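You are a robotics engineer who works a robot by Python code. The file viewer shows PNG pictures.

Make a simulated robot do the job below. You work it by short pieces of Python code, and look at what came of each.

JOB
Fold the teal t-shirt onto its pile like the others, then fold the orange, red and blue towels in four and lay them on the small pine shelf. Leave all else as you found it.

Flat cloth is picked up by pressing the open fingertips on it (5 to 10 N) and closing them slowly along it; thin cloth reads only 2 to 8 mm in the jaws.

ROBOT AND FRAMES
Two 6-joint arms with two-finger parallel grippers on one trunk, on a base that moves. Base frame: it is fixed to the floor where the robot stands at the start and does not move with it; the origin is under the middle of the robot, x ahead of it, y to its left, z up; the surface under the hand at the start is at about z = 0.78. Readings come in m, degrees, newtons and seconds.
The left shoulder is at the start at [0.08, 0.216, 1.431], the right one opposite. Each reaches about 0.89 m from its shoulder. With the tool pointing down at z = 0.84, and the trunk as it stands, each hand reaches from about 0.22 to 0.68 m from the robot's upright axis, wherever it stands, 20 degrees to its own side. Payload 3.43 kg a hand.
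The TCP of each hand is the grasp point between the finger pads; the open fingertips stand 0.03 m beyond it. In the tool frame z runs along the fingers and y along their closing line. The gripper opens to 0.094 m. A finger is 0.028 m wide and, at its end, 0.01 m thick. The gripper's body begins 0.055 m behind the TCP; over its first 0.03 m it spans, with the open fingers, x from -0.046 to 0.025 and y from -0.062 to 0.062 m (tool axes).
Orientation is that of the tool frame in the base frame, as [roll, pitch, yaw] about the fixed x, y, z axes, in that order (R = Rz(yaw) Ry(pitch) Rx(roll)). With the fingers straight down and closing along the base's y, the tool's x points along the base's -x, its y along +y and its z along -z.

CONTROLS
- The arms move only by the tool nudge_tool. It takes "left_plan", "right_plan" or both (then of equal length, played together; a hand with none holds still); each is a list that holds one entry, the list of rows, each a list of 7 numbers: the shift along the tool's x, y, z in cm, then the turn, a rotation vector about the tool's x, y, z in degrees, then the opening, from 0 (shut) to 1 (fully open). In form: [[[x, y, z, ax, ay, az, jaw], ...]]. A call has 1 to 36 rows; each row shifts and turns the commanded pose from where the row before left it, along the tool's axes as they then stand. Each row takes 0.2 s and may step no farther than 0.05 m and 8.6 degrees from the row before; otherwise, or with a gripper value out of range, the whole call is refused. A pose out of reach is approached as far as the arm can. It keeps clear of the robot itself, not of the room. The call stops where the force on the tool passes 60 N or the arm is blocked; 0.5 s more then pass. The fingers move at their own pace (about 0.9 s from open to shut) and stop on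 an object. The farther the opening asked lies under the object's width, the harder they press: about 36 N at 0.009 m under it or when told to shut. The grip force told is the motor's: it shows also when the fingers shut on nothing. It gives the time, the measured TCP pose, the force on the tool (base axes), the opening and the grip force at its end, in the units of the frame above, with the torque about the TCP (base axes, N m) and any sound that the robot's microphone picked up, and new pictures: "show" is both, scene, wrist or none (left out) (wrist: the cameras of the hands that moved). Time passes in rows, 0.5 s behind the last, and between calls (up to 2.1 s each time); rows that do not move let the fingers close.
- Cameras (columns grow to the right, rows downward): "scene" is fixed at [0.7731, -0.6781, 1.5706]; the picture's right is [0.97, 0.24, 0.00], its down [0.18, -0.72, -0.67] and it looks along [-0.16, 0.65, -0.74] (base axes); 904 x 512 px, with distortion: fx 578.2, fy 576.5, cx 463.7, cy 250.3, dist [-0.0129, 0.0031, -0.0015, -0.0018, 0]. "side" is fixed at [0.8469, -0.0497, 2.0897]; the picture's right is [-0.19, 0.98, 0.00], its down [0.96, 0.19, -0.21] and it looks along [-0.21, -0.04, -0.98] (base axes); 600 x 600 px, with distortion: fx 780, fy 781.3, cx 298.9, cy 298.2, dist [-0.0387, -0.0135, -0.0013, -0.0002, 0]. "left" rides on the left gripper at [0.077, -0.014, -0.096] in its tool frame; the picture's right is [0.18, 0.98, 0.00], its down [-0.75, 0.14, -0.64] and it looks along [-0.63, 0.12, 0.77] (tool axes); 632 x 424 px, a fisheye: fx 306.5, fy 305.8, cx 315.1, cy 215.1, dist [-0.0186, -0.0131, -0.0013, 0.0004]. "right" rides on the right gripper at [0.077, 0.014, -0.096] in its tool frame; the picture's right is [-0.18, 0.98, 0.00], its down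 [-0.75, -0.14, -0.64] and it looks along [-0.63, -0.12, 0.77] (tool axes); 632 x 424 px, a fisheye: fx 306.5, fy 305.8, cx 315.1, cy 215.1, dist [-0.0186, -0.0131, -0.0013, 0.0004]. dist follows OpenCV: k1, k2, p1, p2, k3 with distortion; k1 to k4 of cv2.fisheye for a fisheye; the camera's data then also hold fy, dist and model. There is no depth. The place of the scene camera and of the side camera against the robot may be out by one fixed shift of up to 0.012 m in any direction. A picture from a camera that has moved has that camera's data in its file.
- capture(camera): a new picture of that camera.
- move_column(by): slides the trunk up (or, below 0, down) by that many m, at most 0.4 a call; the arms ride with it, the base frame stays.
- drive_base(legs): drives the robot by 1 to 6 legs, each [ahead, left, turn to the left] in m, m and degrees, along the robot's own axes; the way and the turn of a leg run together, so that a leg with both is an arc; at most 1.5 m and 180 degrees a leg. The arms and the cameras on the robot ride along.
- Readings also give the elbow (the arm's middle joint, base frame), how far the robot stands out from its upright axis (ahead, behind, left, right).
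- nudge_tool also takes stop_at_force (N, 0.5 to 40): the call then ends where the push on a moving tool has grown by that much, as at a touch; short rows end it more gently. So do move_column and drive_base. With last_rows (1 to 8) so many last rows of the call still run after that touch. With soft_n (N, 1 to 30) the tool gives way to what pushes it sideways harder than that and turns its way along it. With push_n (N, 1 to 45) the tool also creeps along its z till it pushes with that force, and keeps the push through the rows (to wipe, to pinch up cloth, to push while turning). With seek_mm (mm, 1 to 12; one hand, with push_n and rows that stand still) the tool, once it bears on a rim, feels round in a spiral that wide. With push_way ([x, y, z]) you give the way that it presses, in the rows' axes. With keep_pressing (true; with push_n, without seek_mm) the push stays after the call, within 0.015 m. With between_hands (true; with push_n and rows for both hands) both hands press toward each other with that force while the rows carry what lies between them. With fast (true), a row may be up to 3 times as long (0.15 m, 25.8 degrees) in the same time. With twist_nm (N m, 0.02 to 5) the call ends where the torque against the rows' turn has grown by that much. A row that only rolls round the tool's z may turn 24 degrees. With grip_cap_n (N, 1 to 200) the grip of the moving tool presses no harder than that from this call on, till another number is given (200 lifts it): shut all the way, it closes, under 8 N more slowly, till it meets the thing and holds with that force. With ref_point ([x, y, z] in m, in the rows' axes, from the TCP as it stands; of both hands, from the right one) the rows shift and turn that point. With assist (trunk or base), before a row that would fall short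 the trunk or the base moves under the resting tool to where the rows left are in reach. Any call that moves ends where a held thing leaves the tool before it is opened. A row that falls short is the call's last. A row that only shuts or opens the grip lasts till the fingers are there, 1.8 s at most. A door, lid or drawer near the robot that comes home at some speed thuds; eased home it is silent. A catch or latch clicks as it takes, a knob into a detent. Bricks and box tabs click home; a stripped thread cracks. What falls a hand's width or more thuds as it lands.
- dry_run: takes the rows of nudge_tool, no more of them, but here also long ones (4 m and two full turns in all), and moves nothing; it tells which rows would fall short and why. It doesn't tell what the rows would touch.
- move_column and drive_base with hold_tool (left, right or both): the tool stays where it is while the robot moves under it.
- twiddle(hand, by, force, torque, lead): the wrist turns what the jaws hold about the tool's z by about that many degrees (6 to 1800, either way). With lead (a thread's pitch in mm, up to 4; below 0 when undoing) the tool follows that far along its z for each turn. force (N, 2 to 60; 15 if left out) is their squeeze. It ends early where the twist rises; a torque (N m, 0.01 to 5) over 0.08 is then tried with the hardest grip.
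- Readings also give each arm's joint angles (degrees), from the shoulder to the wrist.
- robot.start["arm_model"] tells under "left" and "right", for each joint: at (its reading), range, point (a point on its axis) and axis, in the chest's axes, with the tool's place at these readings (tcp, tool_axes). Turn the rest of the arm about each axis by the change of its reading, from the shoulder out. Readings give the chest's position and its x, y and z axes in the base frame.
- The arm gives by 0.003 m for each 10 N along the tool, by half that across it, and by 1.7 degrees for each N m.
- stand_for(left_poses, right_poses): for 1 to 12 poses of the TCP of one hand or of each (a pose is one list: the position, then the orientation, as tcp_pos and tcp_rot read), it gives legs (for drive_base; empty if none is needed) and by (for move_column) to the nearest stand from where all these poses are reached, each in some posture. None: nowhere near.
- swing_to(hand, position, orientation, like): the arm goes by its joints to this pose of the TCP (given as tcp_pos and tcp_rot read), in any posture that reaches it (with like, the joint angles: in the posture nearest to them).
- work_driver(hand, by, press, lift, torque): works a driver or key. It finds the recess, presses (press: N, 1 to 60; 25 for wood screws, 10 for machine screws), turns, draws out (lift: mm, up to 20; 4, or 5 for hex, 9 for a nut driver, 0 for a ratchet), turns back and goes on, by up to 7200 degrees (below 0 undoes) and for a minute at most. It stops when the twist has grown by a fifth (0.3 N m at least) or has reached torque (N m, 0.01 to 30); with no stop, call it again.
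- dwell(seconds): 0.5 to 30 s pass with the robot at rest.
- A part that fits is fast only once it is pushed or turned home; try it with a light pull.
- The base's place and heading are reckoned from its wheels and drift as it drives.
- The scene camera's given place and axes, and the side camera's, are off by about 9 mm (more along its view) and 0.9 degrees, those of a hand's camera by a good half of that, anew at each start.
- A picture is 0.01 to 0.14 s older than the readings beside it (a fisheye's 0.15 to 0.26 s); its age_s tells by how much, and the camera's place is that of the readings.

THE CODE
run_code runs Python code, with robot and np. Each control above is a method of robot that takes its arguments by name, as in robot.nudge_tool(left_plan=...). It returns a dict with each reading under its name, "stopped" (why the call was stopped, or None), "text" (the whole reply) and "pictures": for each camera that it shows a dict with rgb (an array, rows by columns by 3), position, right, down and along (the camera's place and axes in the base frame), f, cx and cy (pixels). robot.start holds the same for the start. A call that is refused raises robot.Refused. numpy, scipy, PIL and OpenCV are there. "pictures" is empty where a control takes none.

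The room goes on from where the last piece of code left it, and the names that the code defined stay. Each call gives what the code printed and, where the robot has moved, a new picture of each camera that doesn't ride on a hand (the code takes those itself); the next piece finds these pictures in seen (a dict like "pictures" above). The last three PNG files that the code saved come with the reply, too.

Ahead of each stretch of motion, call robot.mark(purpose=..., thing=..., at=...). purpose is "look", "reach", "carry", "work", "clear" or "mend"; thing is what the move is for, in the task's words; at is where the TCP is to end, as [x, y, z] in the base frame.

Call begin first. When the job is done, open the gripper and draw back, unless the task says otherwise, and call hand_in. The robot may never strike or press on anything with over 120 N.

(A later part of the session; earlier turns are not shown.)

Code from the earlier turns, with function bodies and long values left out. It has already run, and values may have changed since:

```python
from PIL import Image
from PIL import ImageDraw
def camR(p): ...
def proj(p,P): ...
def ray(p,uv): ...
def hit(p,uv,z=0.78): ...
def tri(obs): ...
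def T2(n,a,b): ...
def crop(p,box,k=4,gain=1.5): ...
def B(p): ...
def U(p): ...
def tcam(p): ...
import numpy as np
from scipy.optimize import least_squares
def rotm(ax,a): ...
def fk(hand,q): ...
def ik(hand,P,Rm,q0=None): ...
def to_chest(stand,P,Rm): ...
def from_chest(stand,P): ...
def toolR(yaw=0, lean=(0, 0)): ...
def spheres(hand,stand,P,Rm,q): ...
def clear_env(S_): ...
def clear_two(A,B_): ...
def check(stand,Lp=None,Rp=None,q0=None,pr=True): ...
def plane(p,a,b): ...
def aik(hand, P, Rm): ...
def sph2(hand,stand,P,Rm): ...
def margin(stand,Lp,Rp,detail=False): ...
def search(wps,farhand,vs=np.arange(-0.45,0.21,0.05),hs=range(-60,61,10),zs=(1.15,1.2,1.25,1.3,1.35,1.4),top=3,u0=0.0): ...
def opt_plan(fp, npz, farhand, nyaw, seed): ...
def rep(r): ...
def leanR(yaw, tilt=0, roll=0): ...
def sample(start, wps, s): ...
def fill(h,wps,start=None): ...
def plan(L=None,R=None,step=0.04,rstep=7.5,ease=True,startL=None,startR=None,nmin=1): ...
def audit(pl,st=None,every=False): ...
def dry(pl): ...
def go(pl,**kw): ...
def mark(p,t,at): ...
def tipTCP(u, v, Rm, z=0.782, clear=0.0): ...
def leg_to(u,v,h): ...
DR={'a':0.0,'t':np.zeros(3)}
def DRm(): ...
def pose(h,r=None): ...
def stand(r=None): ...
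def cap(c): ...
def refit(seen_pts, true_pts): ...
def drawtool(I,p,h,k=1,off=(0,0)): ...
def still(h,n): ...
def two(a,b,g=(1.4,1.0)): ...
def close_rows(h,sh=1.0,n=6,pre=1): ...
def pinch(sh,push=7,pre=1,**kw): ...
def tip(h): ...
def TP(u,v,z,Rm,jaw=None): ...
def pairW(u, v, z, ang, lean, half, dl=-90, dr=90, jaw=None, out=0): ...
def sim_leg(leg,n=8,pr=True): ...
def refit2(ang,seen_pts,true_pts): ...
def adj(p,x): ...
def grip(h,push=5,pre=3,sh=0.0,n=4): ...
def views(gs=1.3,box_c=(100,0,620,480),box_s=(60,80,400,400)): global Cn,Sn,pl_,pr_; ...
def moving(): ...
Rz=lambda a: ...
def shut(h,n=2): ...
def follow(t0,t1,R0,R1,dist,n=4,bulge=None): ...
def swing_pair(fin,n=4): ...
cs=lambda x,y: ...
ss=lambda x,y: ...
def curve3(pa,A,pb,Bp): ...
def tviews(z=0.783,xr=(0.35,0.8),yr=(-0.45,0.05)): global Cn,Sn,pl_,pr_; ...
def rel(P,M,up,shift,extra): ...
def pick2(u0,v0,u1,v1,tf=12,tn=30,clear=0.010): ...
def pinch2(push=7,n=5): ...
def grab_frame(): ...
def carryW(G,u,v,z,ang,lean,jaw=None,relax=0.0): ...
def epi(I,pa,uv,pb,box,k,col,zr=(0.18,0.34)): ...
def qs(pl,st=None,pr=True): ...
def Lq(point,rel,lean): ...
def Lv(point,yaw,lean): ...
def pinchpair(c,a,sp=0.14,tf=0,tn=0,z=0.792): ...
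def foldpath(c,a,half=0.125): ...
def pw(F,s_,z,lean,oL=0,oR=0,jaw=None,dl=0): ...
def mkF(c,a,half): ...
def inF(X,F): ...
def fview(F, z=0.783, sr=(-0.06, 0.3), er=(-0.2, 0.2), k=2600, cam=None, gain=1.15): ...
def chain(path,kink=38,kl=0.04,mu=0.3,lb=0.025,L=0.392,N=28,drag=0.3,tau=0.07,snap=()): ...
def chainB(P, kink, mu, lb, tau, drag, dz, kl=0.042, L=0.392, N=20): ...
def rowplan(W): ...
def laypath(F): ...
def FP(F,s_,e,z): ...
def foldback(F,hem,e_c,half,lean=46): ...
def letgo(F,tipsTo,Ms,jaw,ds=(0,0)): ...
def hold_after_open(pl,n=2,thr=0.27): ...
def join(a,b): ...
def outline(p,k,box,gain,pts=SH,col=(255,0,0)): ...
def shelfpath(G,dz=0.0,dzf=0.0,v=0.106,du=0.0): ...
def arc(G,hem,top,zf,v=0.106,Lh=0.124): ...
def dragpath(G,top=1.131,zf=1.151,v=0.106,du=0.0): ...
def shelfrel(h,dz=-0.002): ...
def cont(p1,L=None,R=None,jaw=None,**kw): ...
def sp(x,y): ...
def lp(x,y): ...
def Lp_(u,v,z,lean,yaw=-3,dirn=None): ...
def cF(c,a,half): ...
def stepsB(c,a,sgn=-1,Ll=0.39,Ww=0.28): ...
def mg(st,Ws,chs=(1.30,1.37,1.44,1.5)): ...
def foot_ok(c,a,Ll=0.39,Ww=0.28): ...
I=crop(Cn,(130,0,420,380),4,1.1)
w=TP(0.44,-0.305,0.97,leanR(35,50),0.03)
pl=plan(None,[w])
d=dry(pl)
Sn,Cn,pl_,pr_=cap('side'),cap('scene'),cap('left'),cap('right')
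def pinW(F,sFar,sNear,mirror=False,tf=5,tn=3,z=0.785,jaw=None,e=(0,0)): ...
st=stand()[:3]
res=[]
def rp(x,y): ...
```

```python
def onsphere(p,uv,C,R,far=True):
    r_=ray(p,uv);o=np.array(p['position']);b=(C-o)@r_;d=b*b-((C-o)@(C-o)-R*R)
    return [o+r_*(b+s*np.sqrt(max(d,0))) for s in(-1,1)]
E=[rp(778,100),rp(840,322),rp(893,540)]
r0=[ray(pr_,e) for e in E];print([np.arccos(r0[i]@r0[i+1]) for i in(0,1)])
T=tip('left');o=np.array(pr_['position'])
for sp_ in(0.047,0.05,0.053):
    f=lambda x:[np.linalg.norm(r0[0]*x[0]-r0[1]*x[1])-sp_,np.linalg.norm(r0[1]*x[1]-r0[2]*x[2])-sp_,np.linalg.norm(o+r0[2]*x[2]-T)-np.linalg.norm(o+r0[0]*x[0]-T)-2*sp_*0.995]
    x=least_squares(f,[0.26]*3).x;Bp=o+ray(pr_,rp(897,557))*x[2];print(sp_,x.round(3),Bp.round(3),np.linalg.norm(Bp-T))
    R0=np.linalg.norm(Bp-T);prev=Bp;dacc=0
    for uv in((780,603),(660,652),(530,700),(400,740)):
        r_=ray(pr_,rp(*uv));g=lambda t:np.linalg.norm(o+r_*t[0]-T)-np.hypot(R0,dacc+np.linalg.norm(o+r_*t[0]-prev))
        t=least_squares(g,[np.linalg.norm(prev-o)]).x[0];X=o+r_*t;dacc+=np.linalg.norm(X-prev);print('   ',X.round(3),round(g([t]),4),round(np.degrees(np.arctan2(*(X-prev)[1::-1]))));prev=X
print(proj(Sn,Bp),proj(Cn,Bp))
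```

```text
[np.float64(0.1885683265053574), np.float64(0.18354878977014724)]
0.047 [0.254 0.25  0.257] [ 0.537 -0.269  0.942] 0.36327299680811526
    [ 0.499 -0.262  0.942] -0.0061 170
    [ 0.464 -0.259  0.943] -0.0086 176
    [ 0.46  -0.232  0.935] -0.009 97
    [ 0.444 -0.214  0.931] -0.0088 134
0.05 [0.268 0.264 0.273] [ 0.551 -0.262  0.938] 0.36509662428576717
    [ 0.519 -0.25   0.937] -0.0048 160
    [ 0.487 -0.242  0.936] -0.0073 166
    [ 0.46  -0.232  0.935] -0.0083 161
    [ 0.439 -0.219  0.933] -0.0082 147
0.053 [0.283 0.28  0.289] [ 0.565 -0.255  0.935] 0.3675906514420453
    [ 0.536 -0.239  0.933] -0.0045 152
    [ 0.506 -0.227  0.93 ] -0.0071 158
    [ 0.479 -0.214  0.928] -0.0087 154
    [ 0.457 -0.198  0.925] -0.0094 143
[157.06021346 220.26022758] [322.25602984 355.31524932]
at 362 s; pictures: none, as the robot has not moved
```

```python
T=tip('left');M=pose('left')[1]
Lw=[TP(T[0]+0.005,T[1]+0.005,1.30,Rz(-25)@M),TP(T[0]+0.01,T[1]+0.01,1.295,Rz(-50)@M)]
wR=TP(0.50,-0.335,0.91,leanR(75,62),0.04)
p1=plan(Lw,[TP(0.465,-0.335,0.945,leanR(55,56),0.035),wR],rstep=5.5)
pl=cont(p1,[TP(T[0]+0.01,T[1]+0.01,1.243,Rz(-50)@M)],[wR],step=0.014)
d=dry(pl);audit(pl);q=qs(pl,pr=False);print(q['left'][-1].round(0),q['right'][-1].round(0));assert 'every row' in d['text']
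mark('reach','red towel',wR[0]);go(pl)
Sn,Cn,pl_,pr_=cap('side'),cap('scene'),cap('left'),cap('right')
crop(pr_,(120,0,520,300),4,1.3).rotate(180).save('a.png');crop(Cn,(150,50,480,470),3,1.1).save('b.png');crop(Sn,(40,60,300,340),4,1.2).save('c.png')
```

```text
DRY every row is in reach
rows 17 tightest [((0.033, 3), 'rightcol'), ((0.044, 0), 'leftcol'), ((0.05, 11), 'rightreach'), ((0.06, 0), 'leftj6'), ((0.069, 5), 'leftel')]
[ -7.  18. 119.  32. -91. -31.   0.] [  12.   13.   58.   64.  -79. -106.    0.]
t=366.7 stop=None stand=[-0.033, -0.234, 0.196, 1.503]
  l uvz=[0.5465, -0.1859, 1.2602] yaw=-51 lean=(43,-46) F=[0.4, -3.2, -0.7] w=0.0020 g=36 q=[-7, 18, 0, 119, 32, -91, -31]
  r uvz=[0.4936, -0.3611, 0.9246] yaw=75 lean=(26,61) F=[-0.9, 1.0, -1.4] w=0.0401 g=0 q=[12, 14, 0, 58, 64, -79, -106]
  left joints allow a turn about the tool's z of: [140.0, -200.0]
  right joints allow a turn about the tool's z of: [270.0, -60.0]
at 367 s; pictures: scene, side, a.png, b.png, c.png
```

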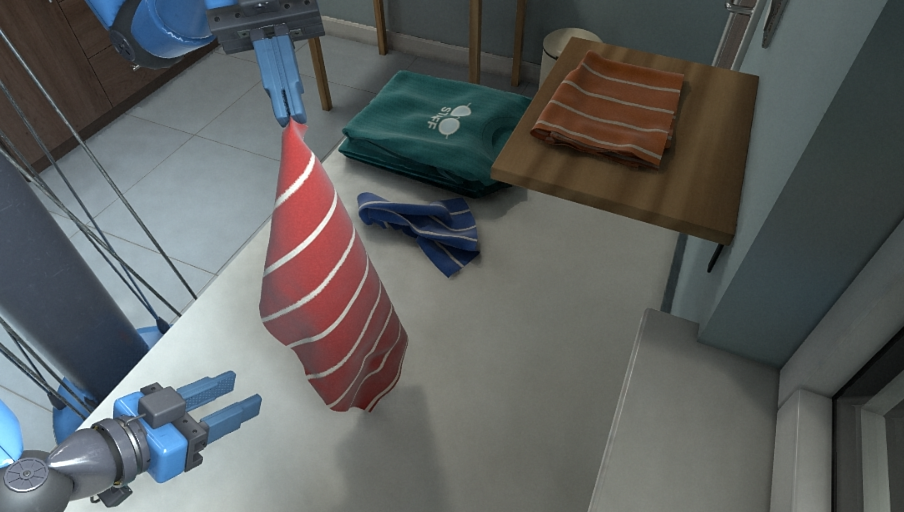

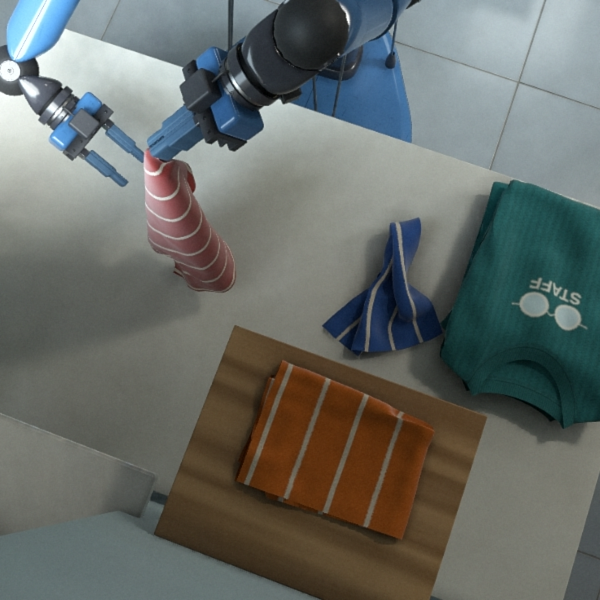

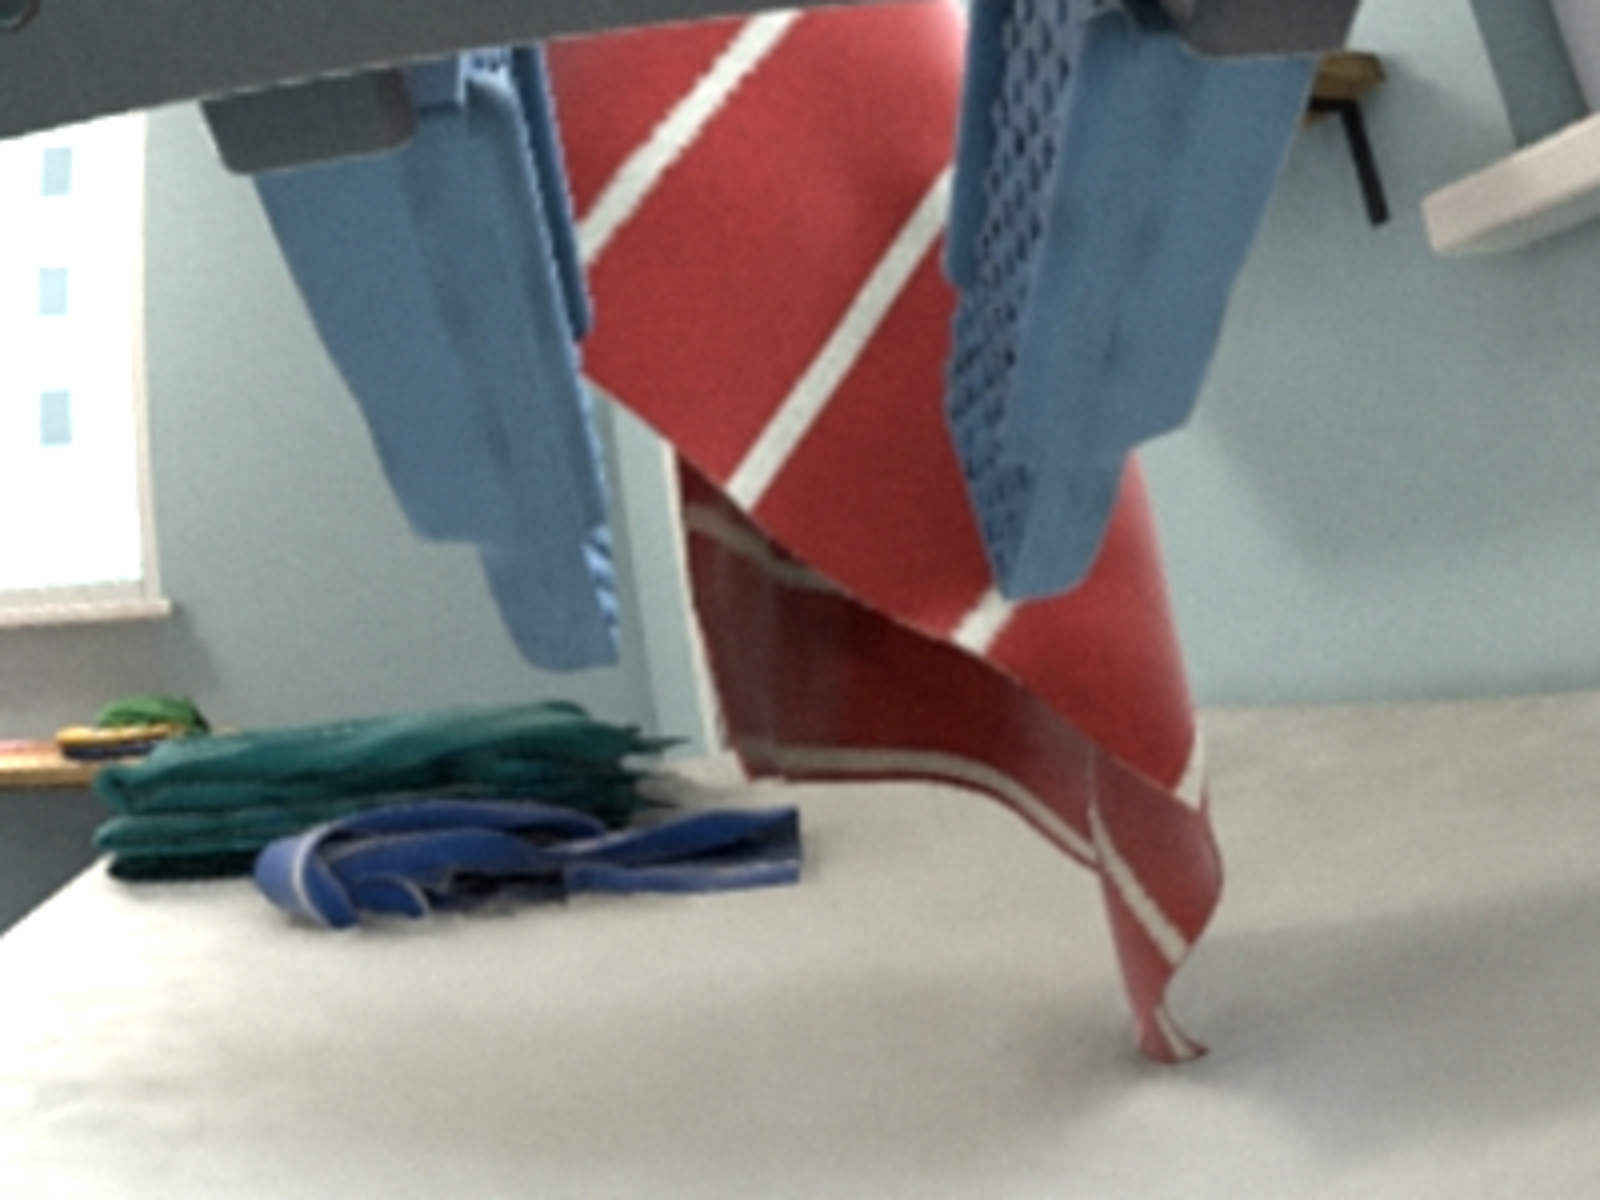

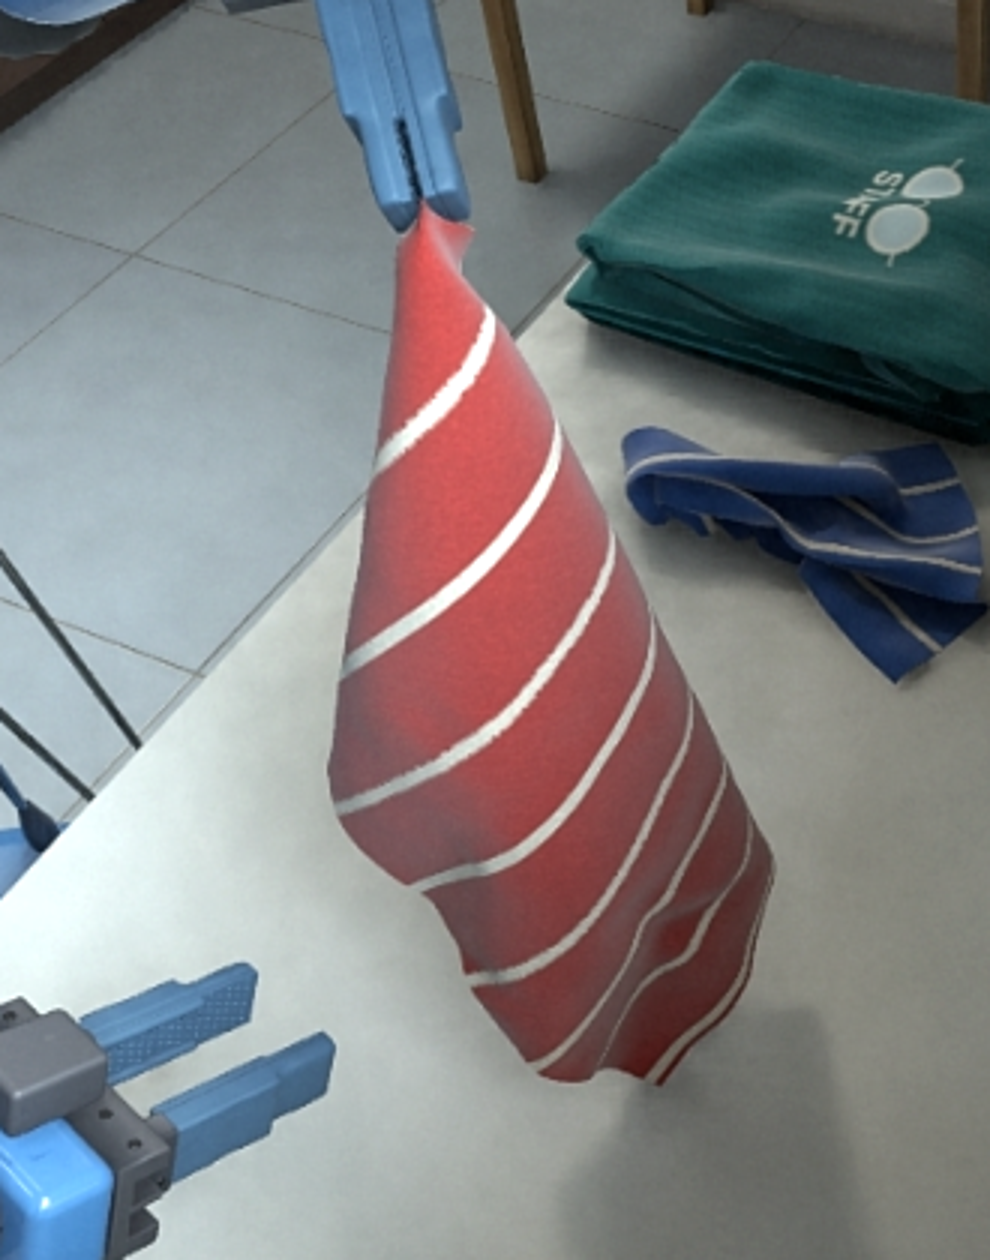

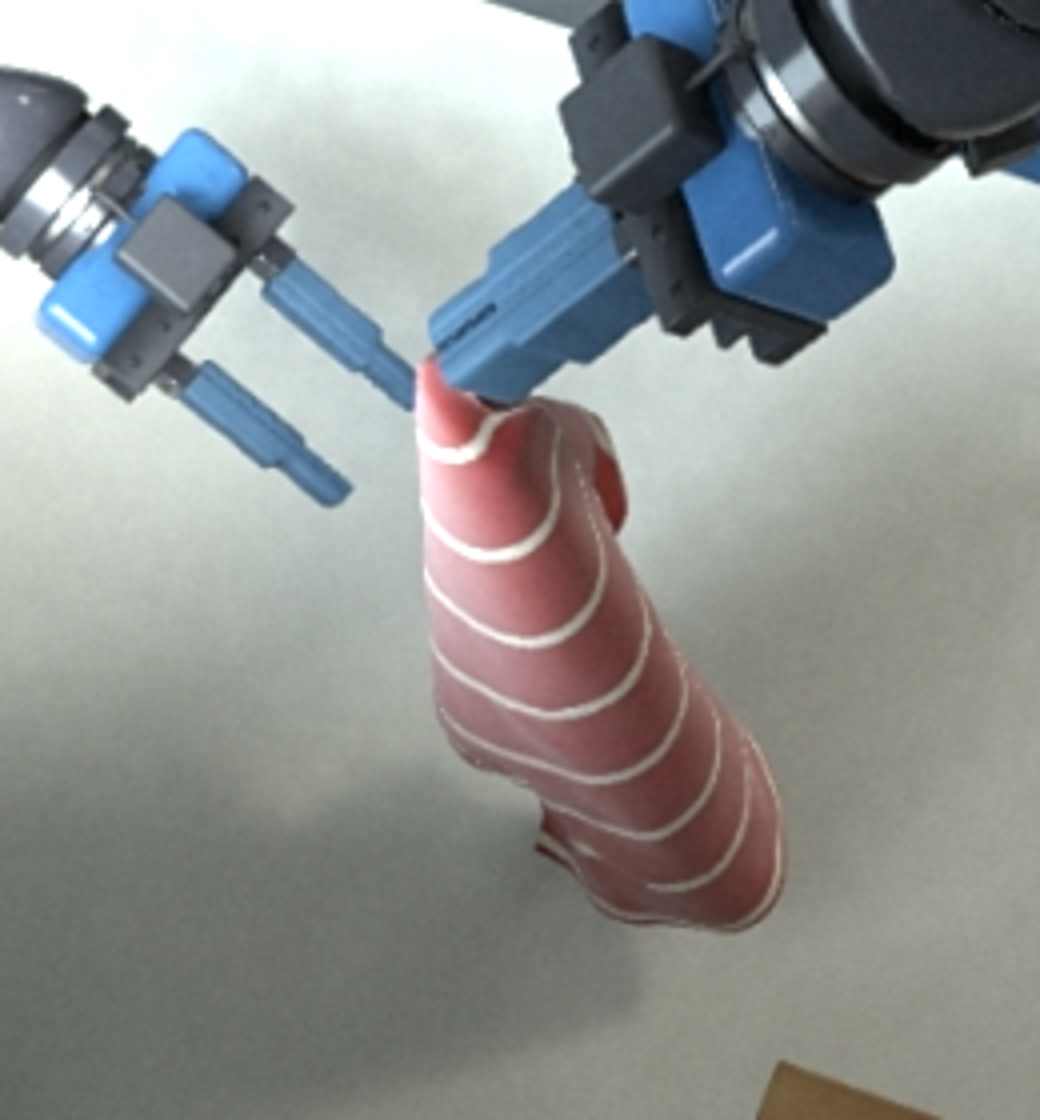

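```python
Sn,Cn,pl_,pr_=cap('side'),cap('scene'),cap('left'),cap('right')
crop(pr_,(200,30,400,230),7,1.2).rotate(180).save('a.png');crop(Sn,(120,130,260,310),7,1.3).save('b.png');Image.fromarray(pl_['rgb']).resize((1580,1060),Image.BICUBIC).rotate(180).save('c.png');print(pr_['position'])
```

```text
[ 0.44681999 -0.47428443  0.9015    ]
at 369 s; pictures: a.png, b.png, c.png
```

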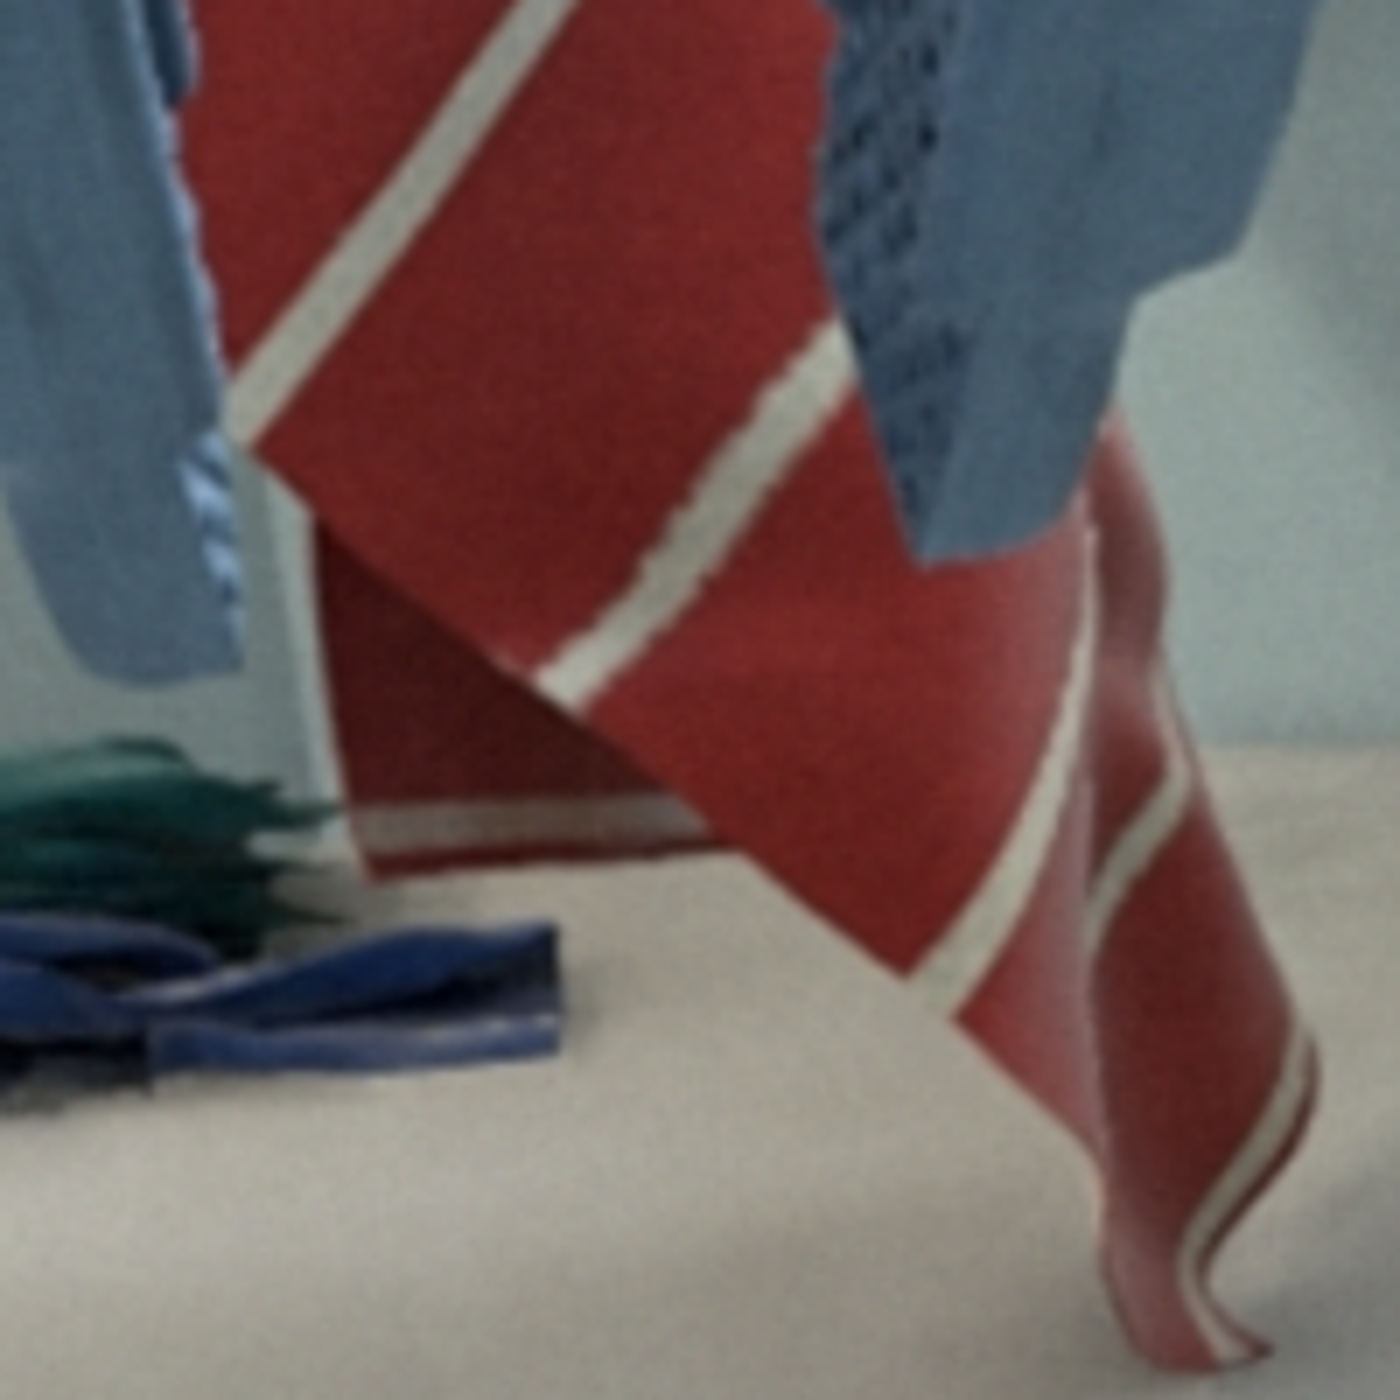

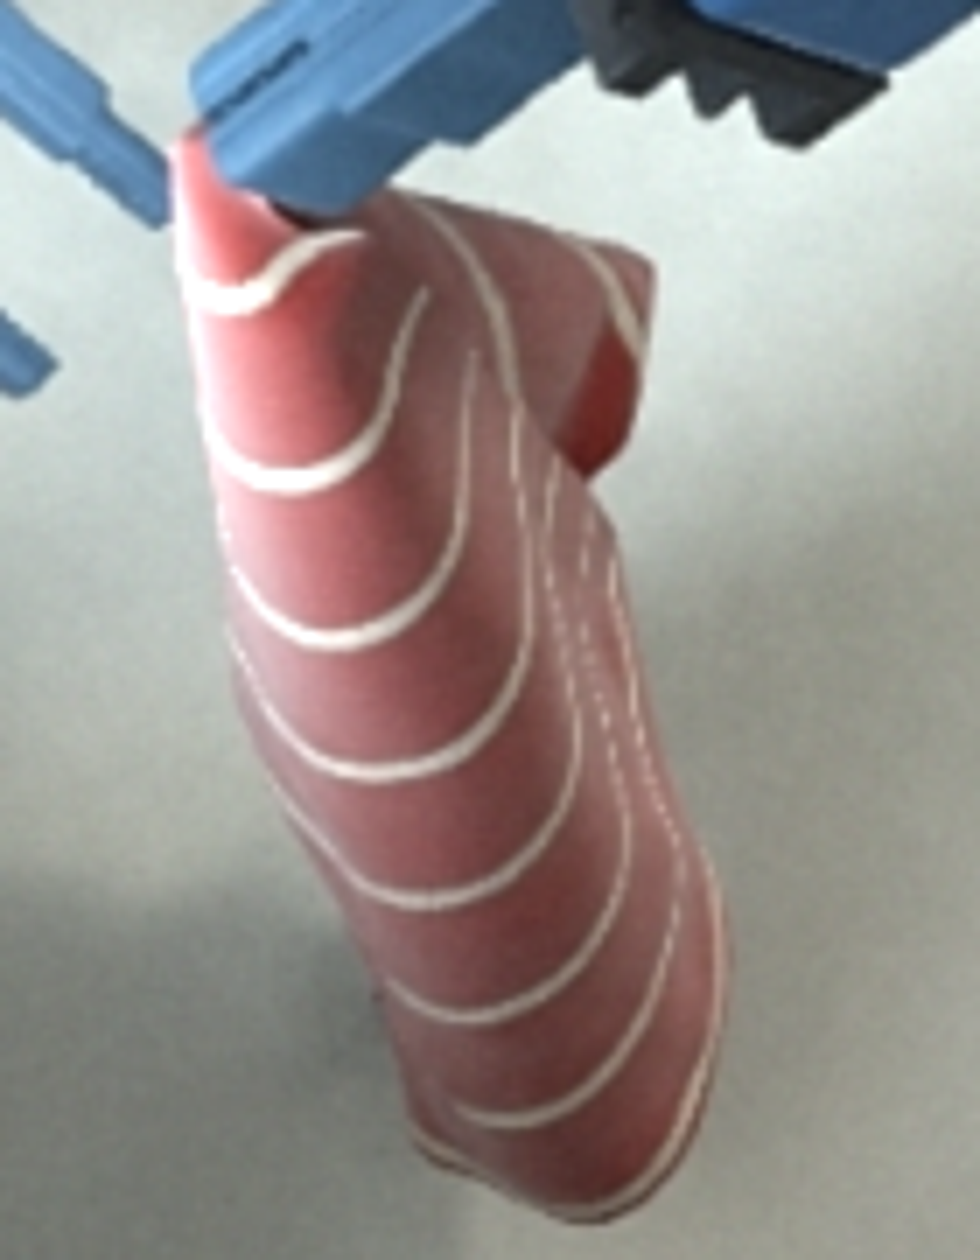

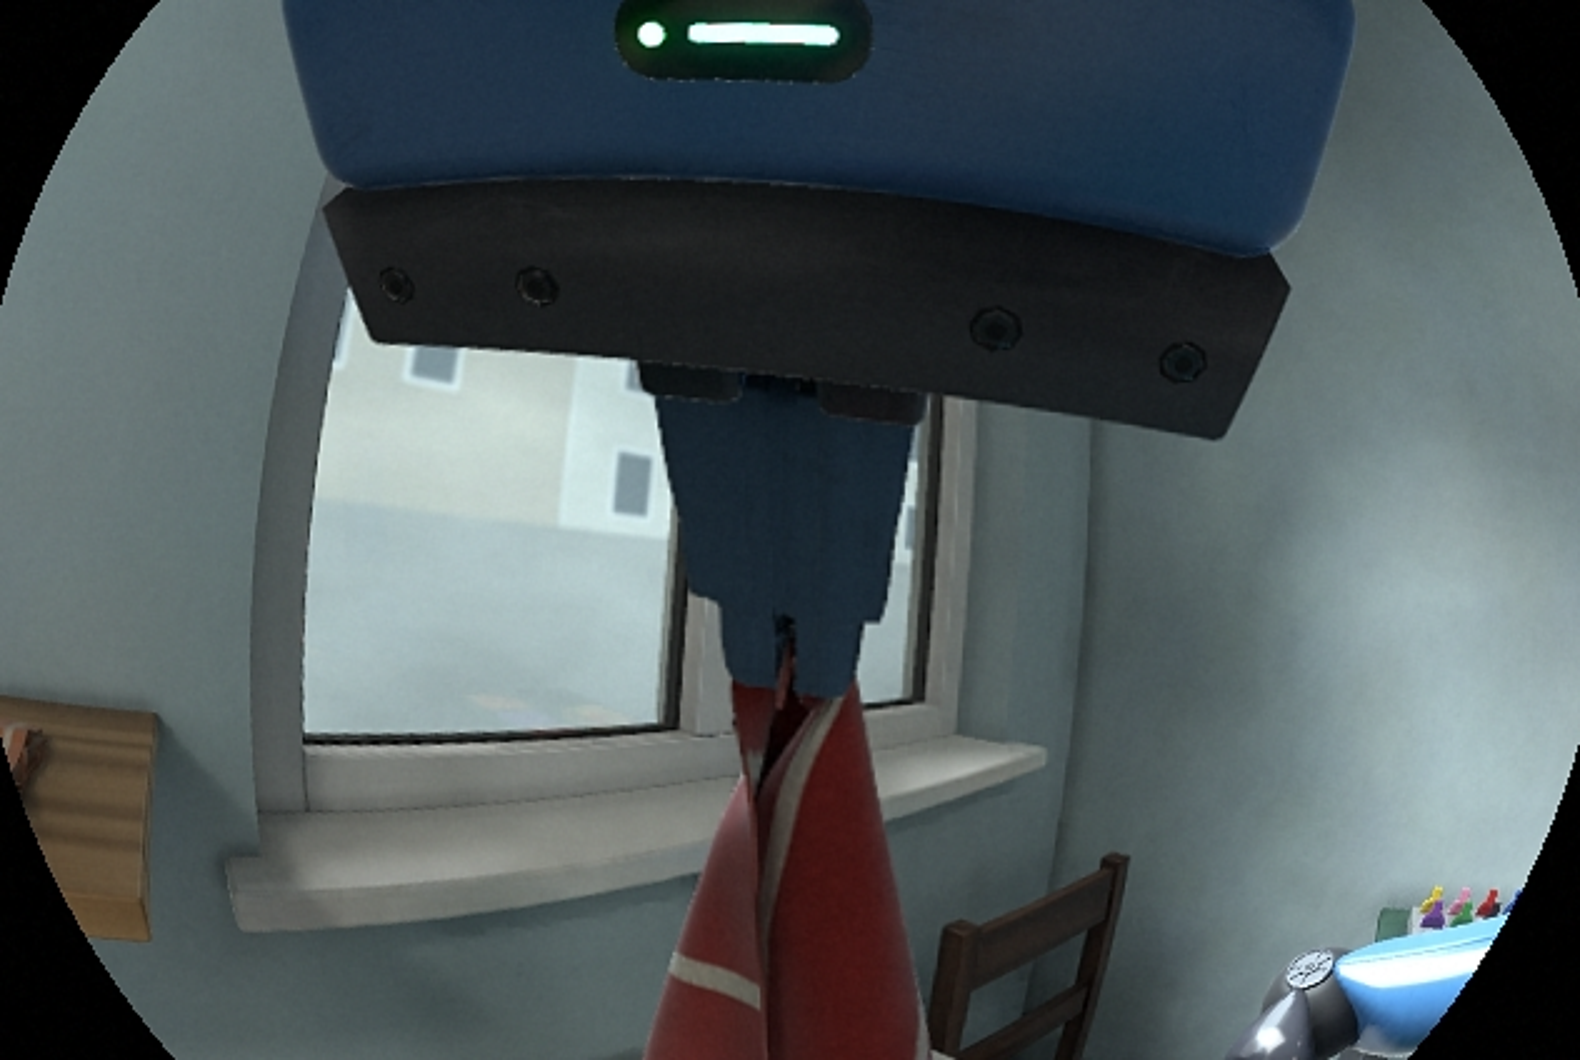

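```python
ims=[]
for i in range(4):
    robot.dwell(seconds=0.5)
    Sn,Cn,pl_,pr_=cap('side'),cap('scene'),cap('left'),cap('right')
    ims.append([crop(pr_,(180,30,440,290),2,1.2).rotate(180),crop(Sn,(110,130,250,304),3,1.3),crop(Cn,(220,170,440,430),2,1.1)])
I=Image.new('RGB',(1400,2090))
for i,row in enumerate(ims):
    x=0
    for im in row: I.paste(im,(x,i*522));x+=im.width+4
I.save('a.png')
```

```text
at 372 s; pictures: scene, side
```

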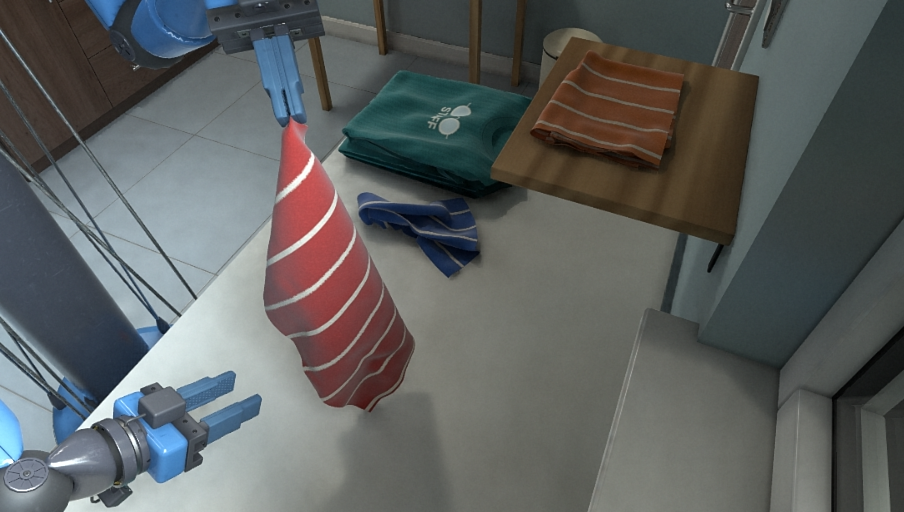

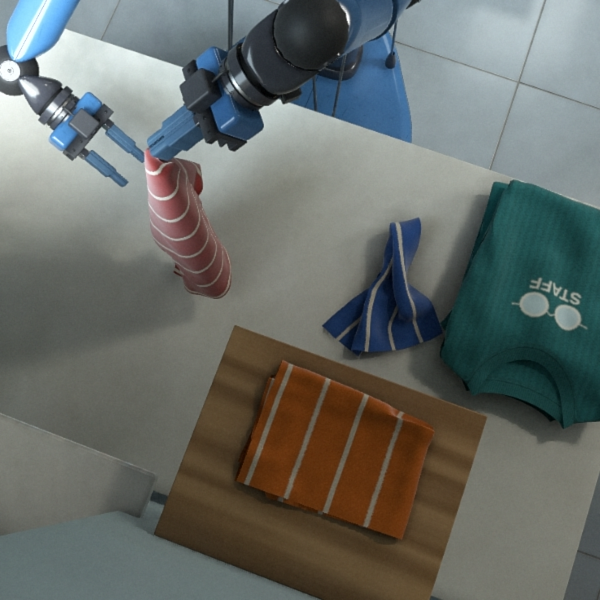

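```python
I.crop((0,0,1400,1044)).save('a.png');I.crop((0,1044,1400,2088)).save('b.png')
Sn,Cn,pl_,pr_=cap('side'),cap('scene'),cap('left'),cap('right')
crop(pr_,(160,30,460,330),4,1.2).rotate(180).save('c.png')
```

```text
at 373 s; pictures: a.png, b.png, c.png
```

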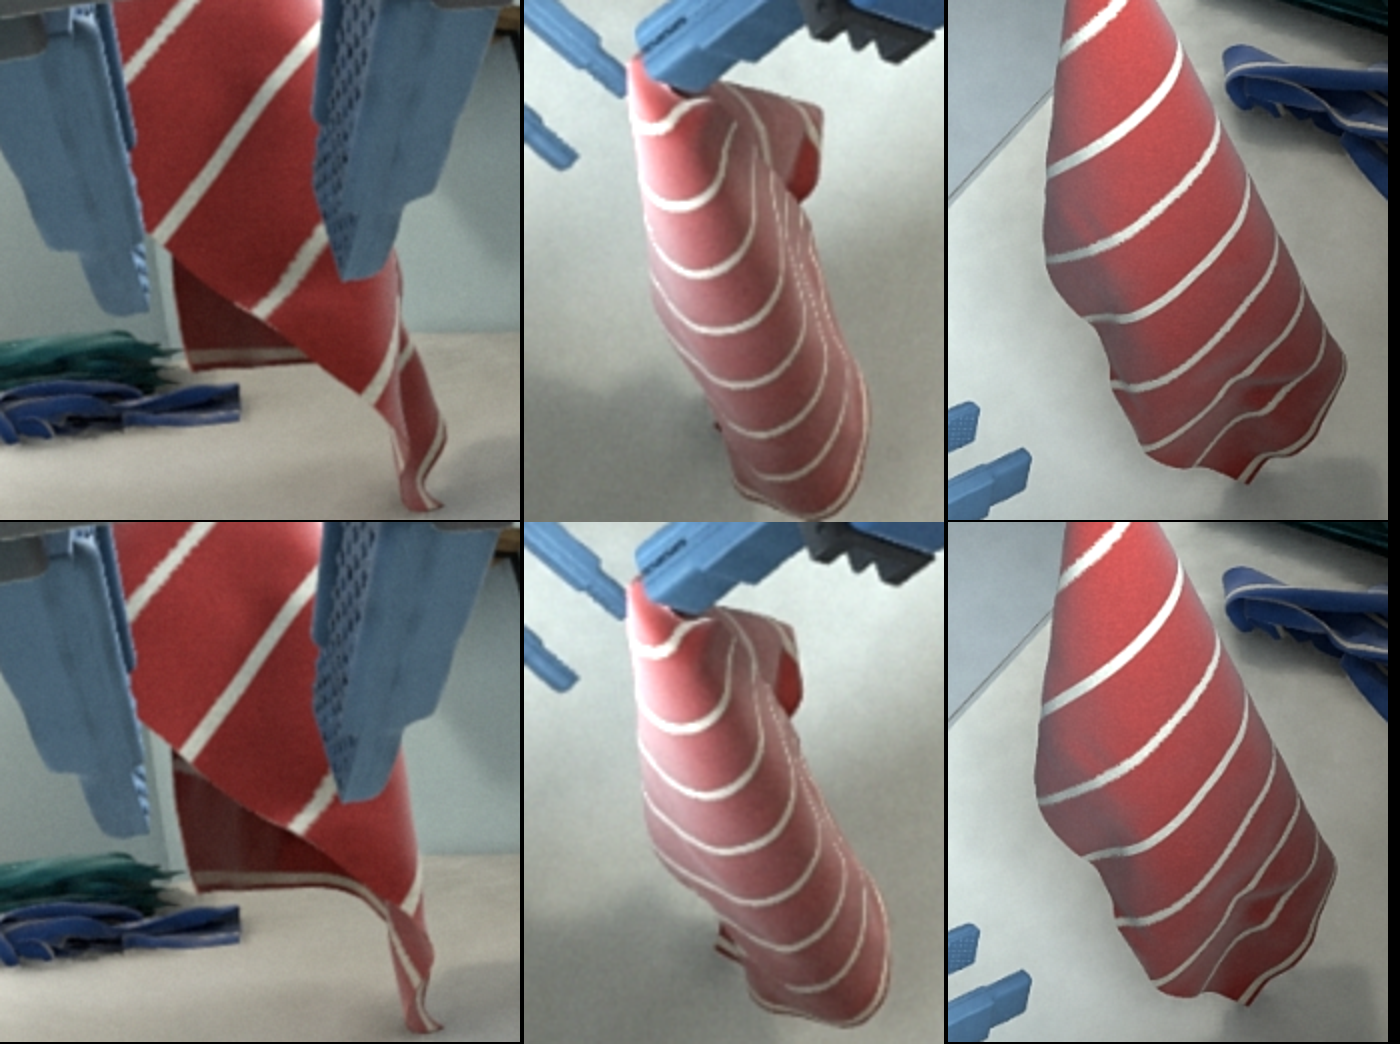

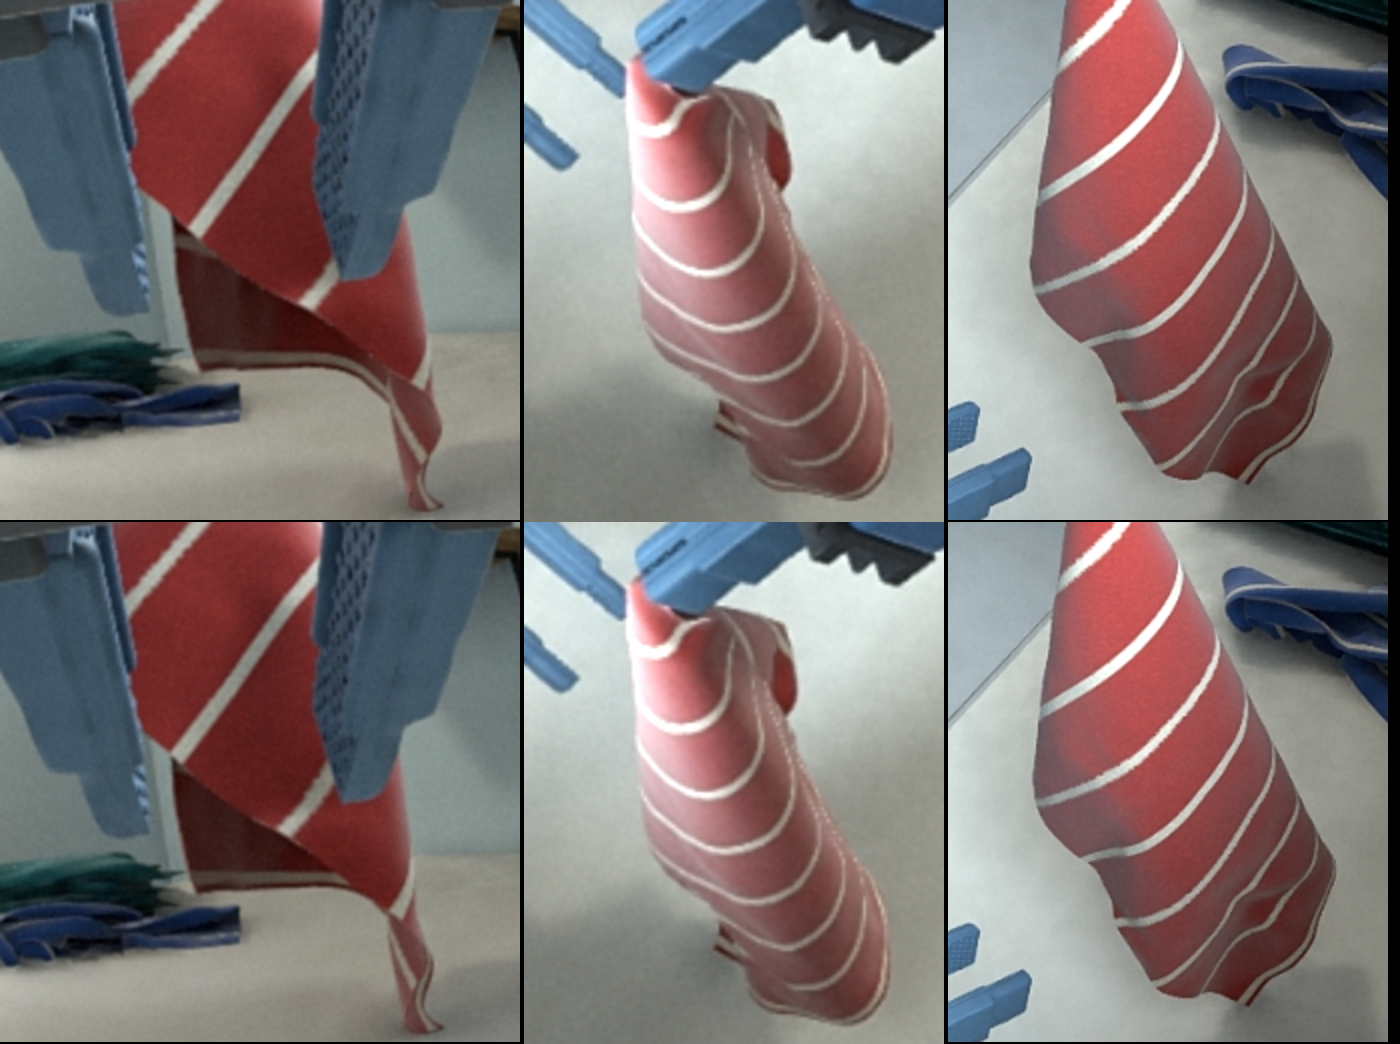

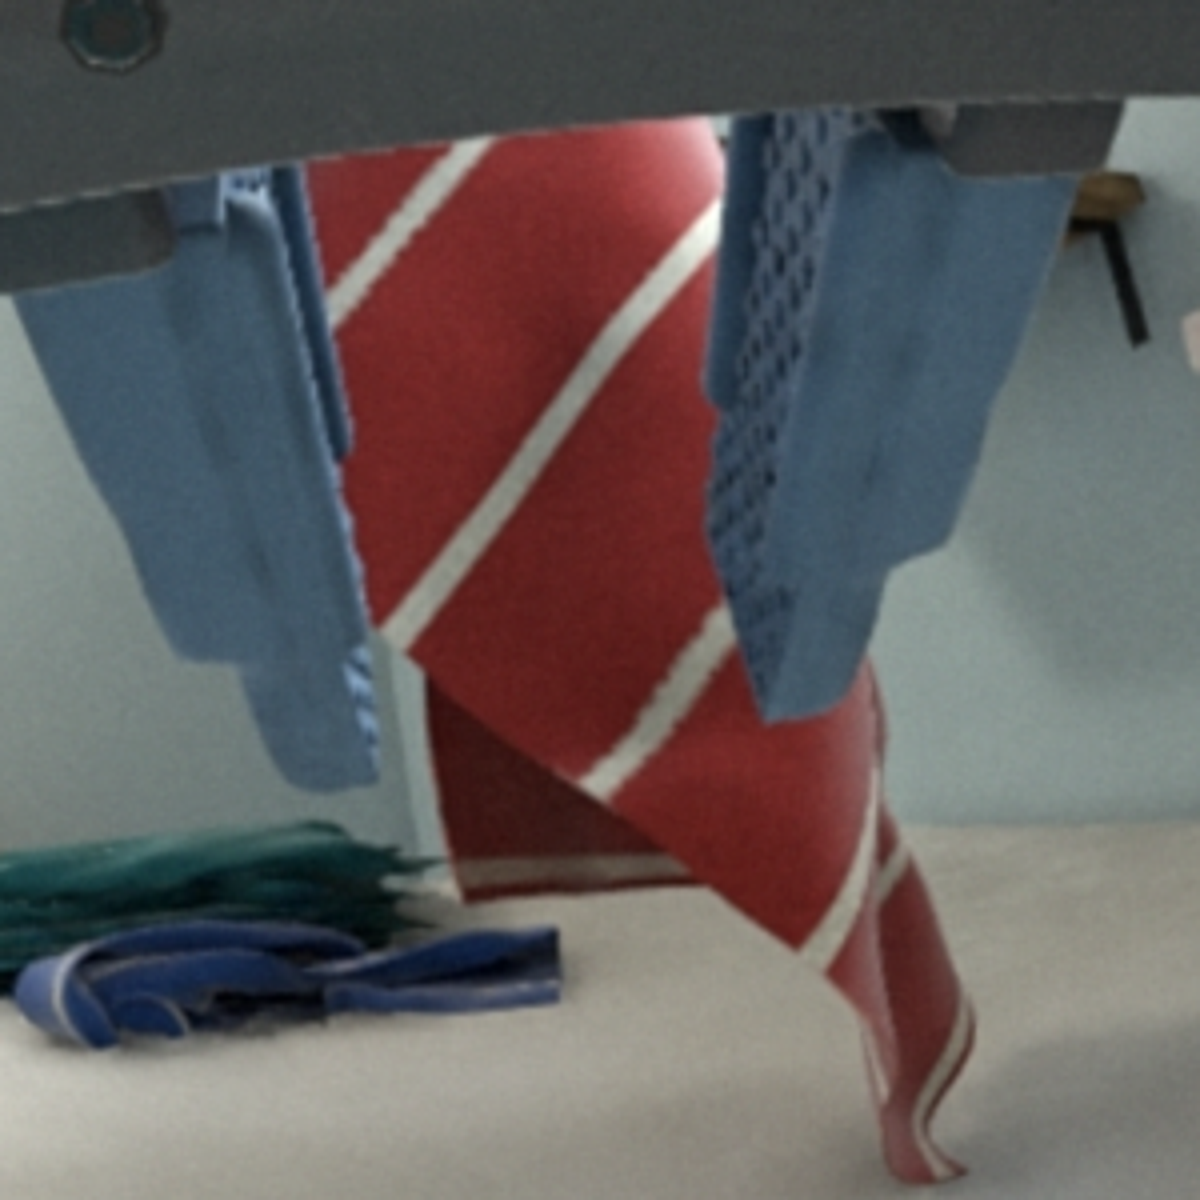

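```python
def rot(x,y,box,k): return (box[2]-(x+.5)/k-.5,box[3]-(y+.5)/k-.5)
uvB=rot(463,903,(160,30,460,330),4)
I=crop(Sn,(120,130,260,310),7,1.3);D=ImageDraw.Draw(I);o=np.array(pr_['position']);T=tip('left')
for t in np.arange(0.2,0.4,0.02):
    X=o+ray(pr_,uvB)*t;x,y=(proj(Sn,X)-[120,130]+.5)*7;D.ellipse([x-3,y-3,x+3,y+3],fill=(0,255,0));D.text((x+5,y),'%.2f'%t,fill=(0,0,255));print(round(t,2),X.round(3),round(np.linalg.norm(X-T),3))
I.save('a.png');print(T)
for z in(0.88,0.95,1.0,1.05): X=hit(Sn,(203,167),z);print(X.round(3),round(np.linalg.norm(X-T),3),proj(pr_,X).round(0),proj(Cn,X).round(0))
crop(Cn,(220,100,440,430),4,1.1).save('b.png')
```

```text
0.2 [ 0.492 -0.282  0.873] 0.385
0.22 [ 0.496 -0.262  0.87 ] 0.383
0.24 [ 0.501 -0.243  0.867] 0.383
0.26 [ 0.505 -0.224  0.864] 0.383
0.28 [ 0.51  -0.204  0.861] 0.385
0.3 [ 0.514 -0.185  0.858] 0.388
0.32 [ 0.519 -0.166  0.856] 0.391
0.34 [ 0.523 -0.147  0.853] 0.396
0.36 [ 0.528 -0.127  0.85 ] 0.402
0.38 [ 0.532 -0.108  0.847] 0.408
[ 0.56286381 -0.20390086  1.24261769]
[ 0.441 -0.234  0.88 ] 0.384 [424. 110.] [261. 334.]
[ 0.464 -0.216  0.95 ] 0.309 [408. 197.] [270. 300.]
[ 0.481 -0.203  1.   ] 0.256 [396. 249.] [278. 272.]
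[ 0.498 -0.19   1.05 ] 0.204 [385. 290.] [286. 242.]
at 373 s; pictures: a.png, b.png
```

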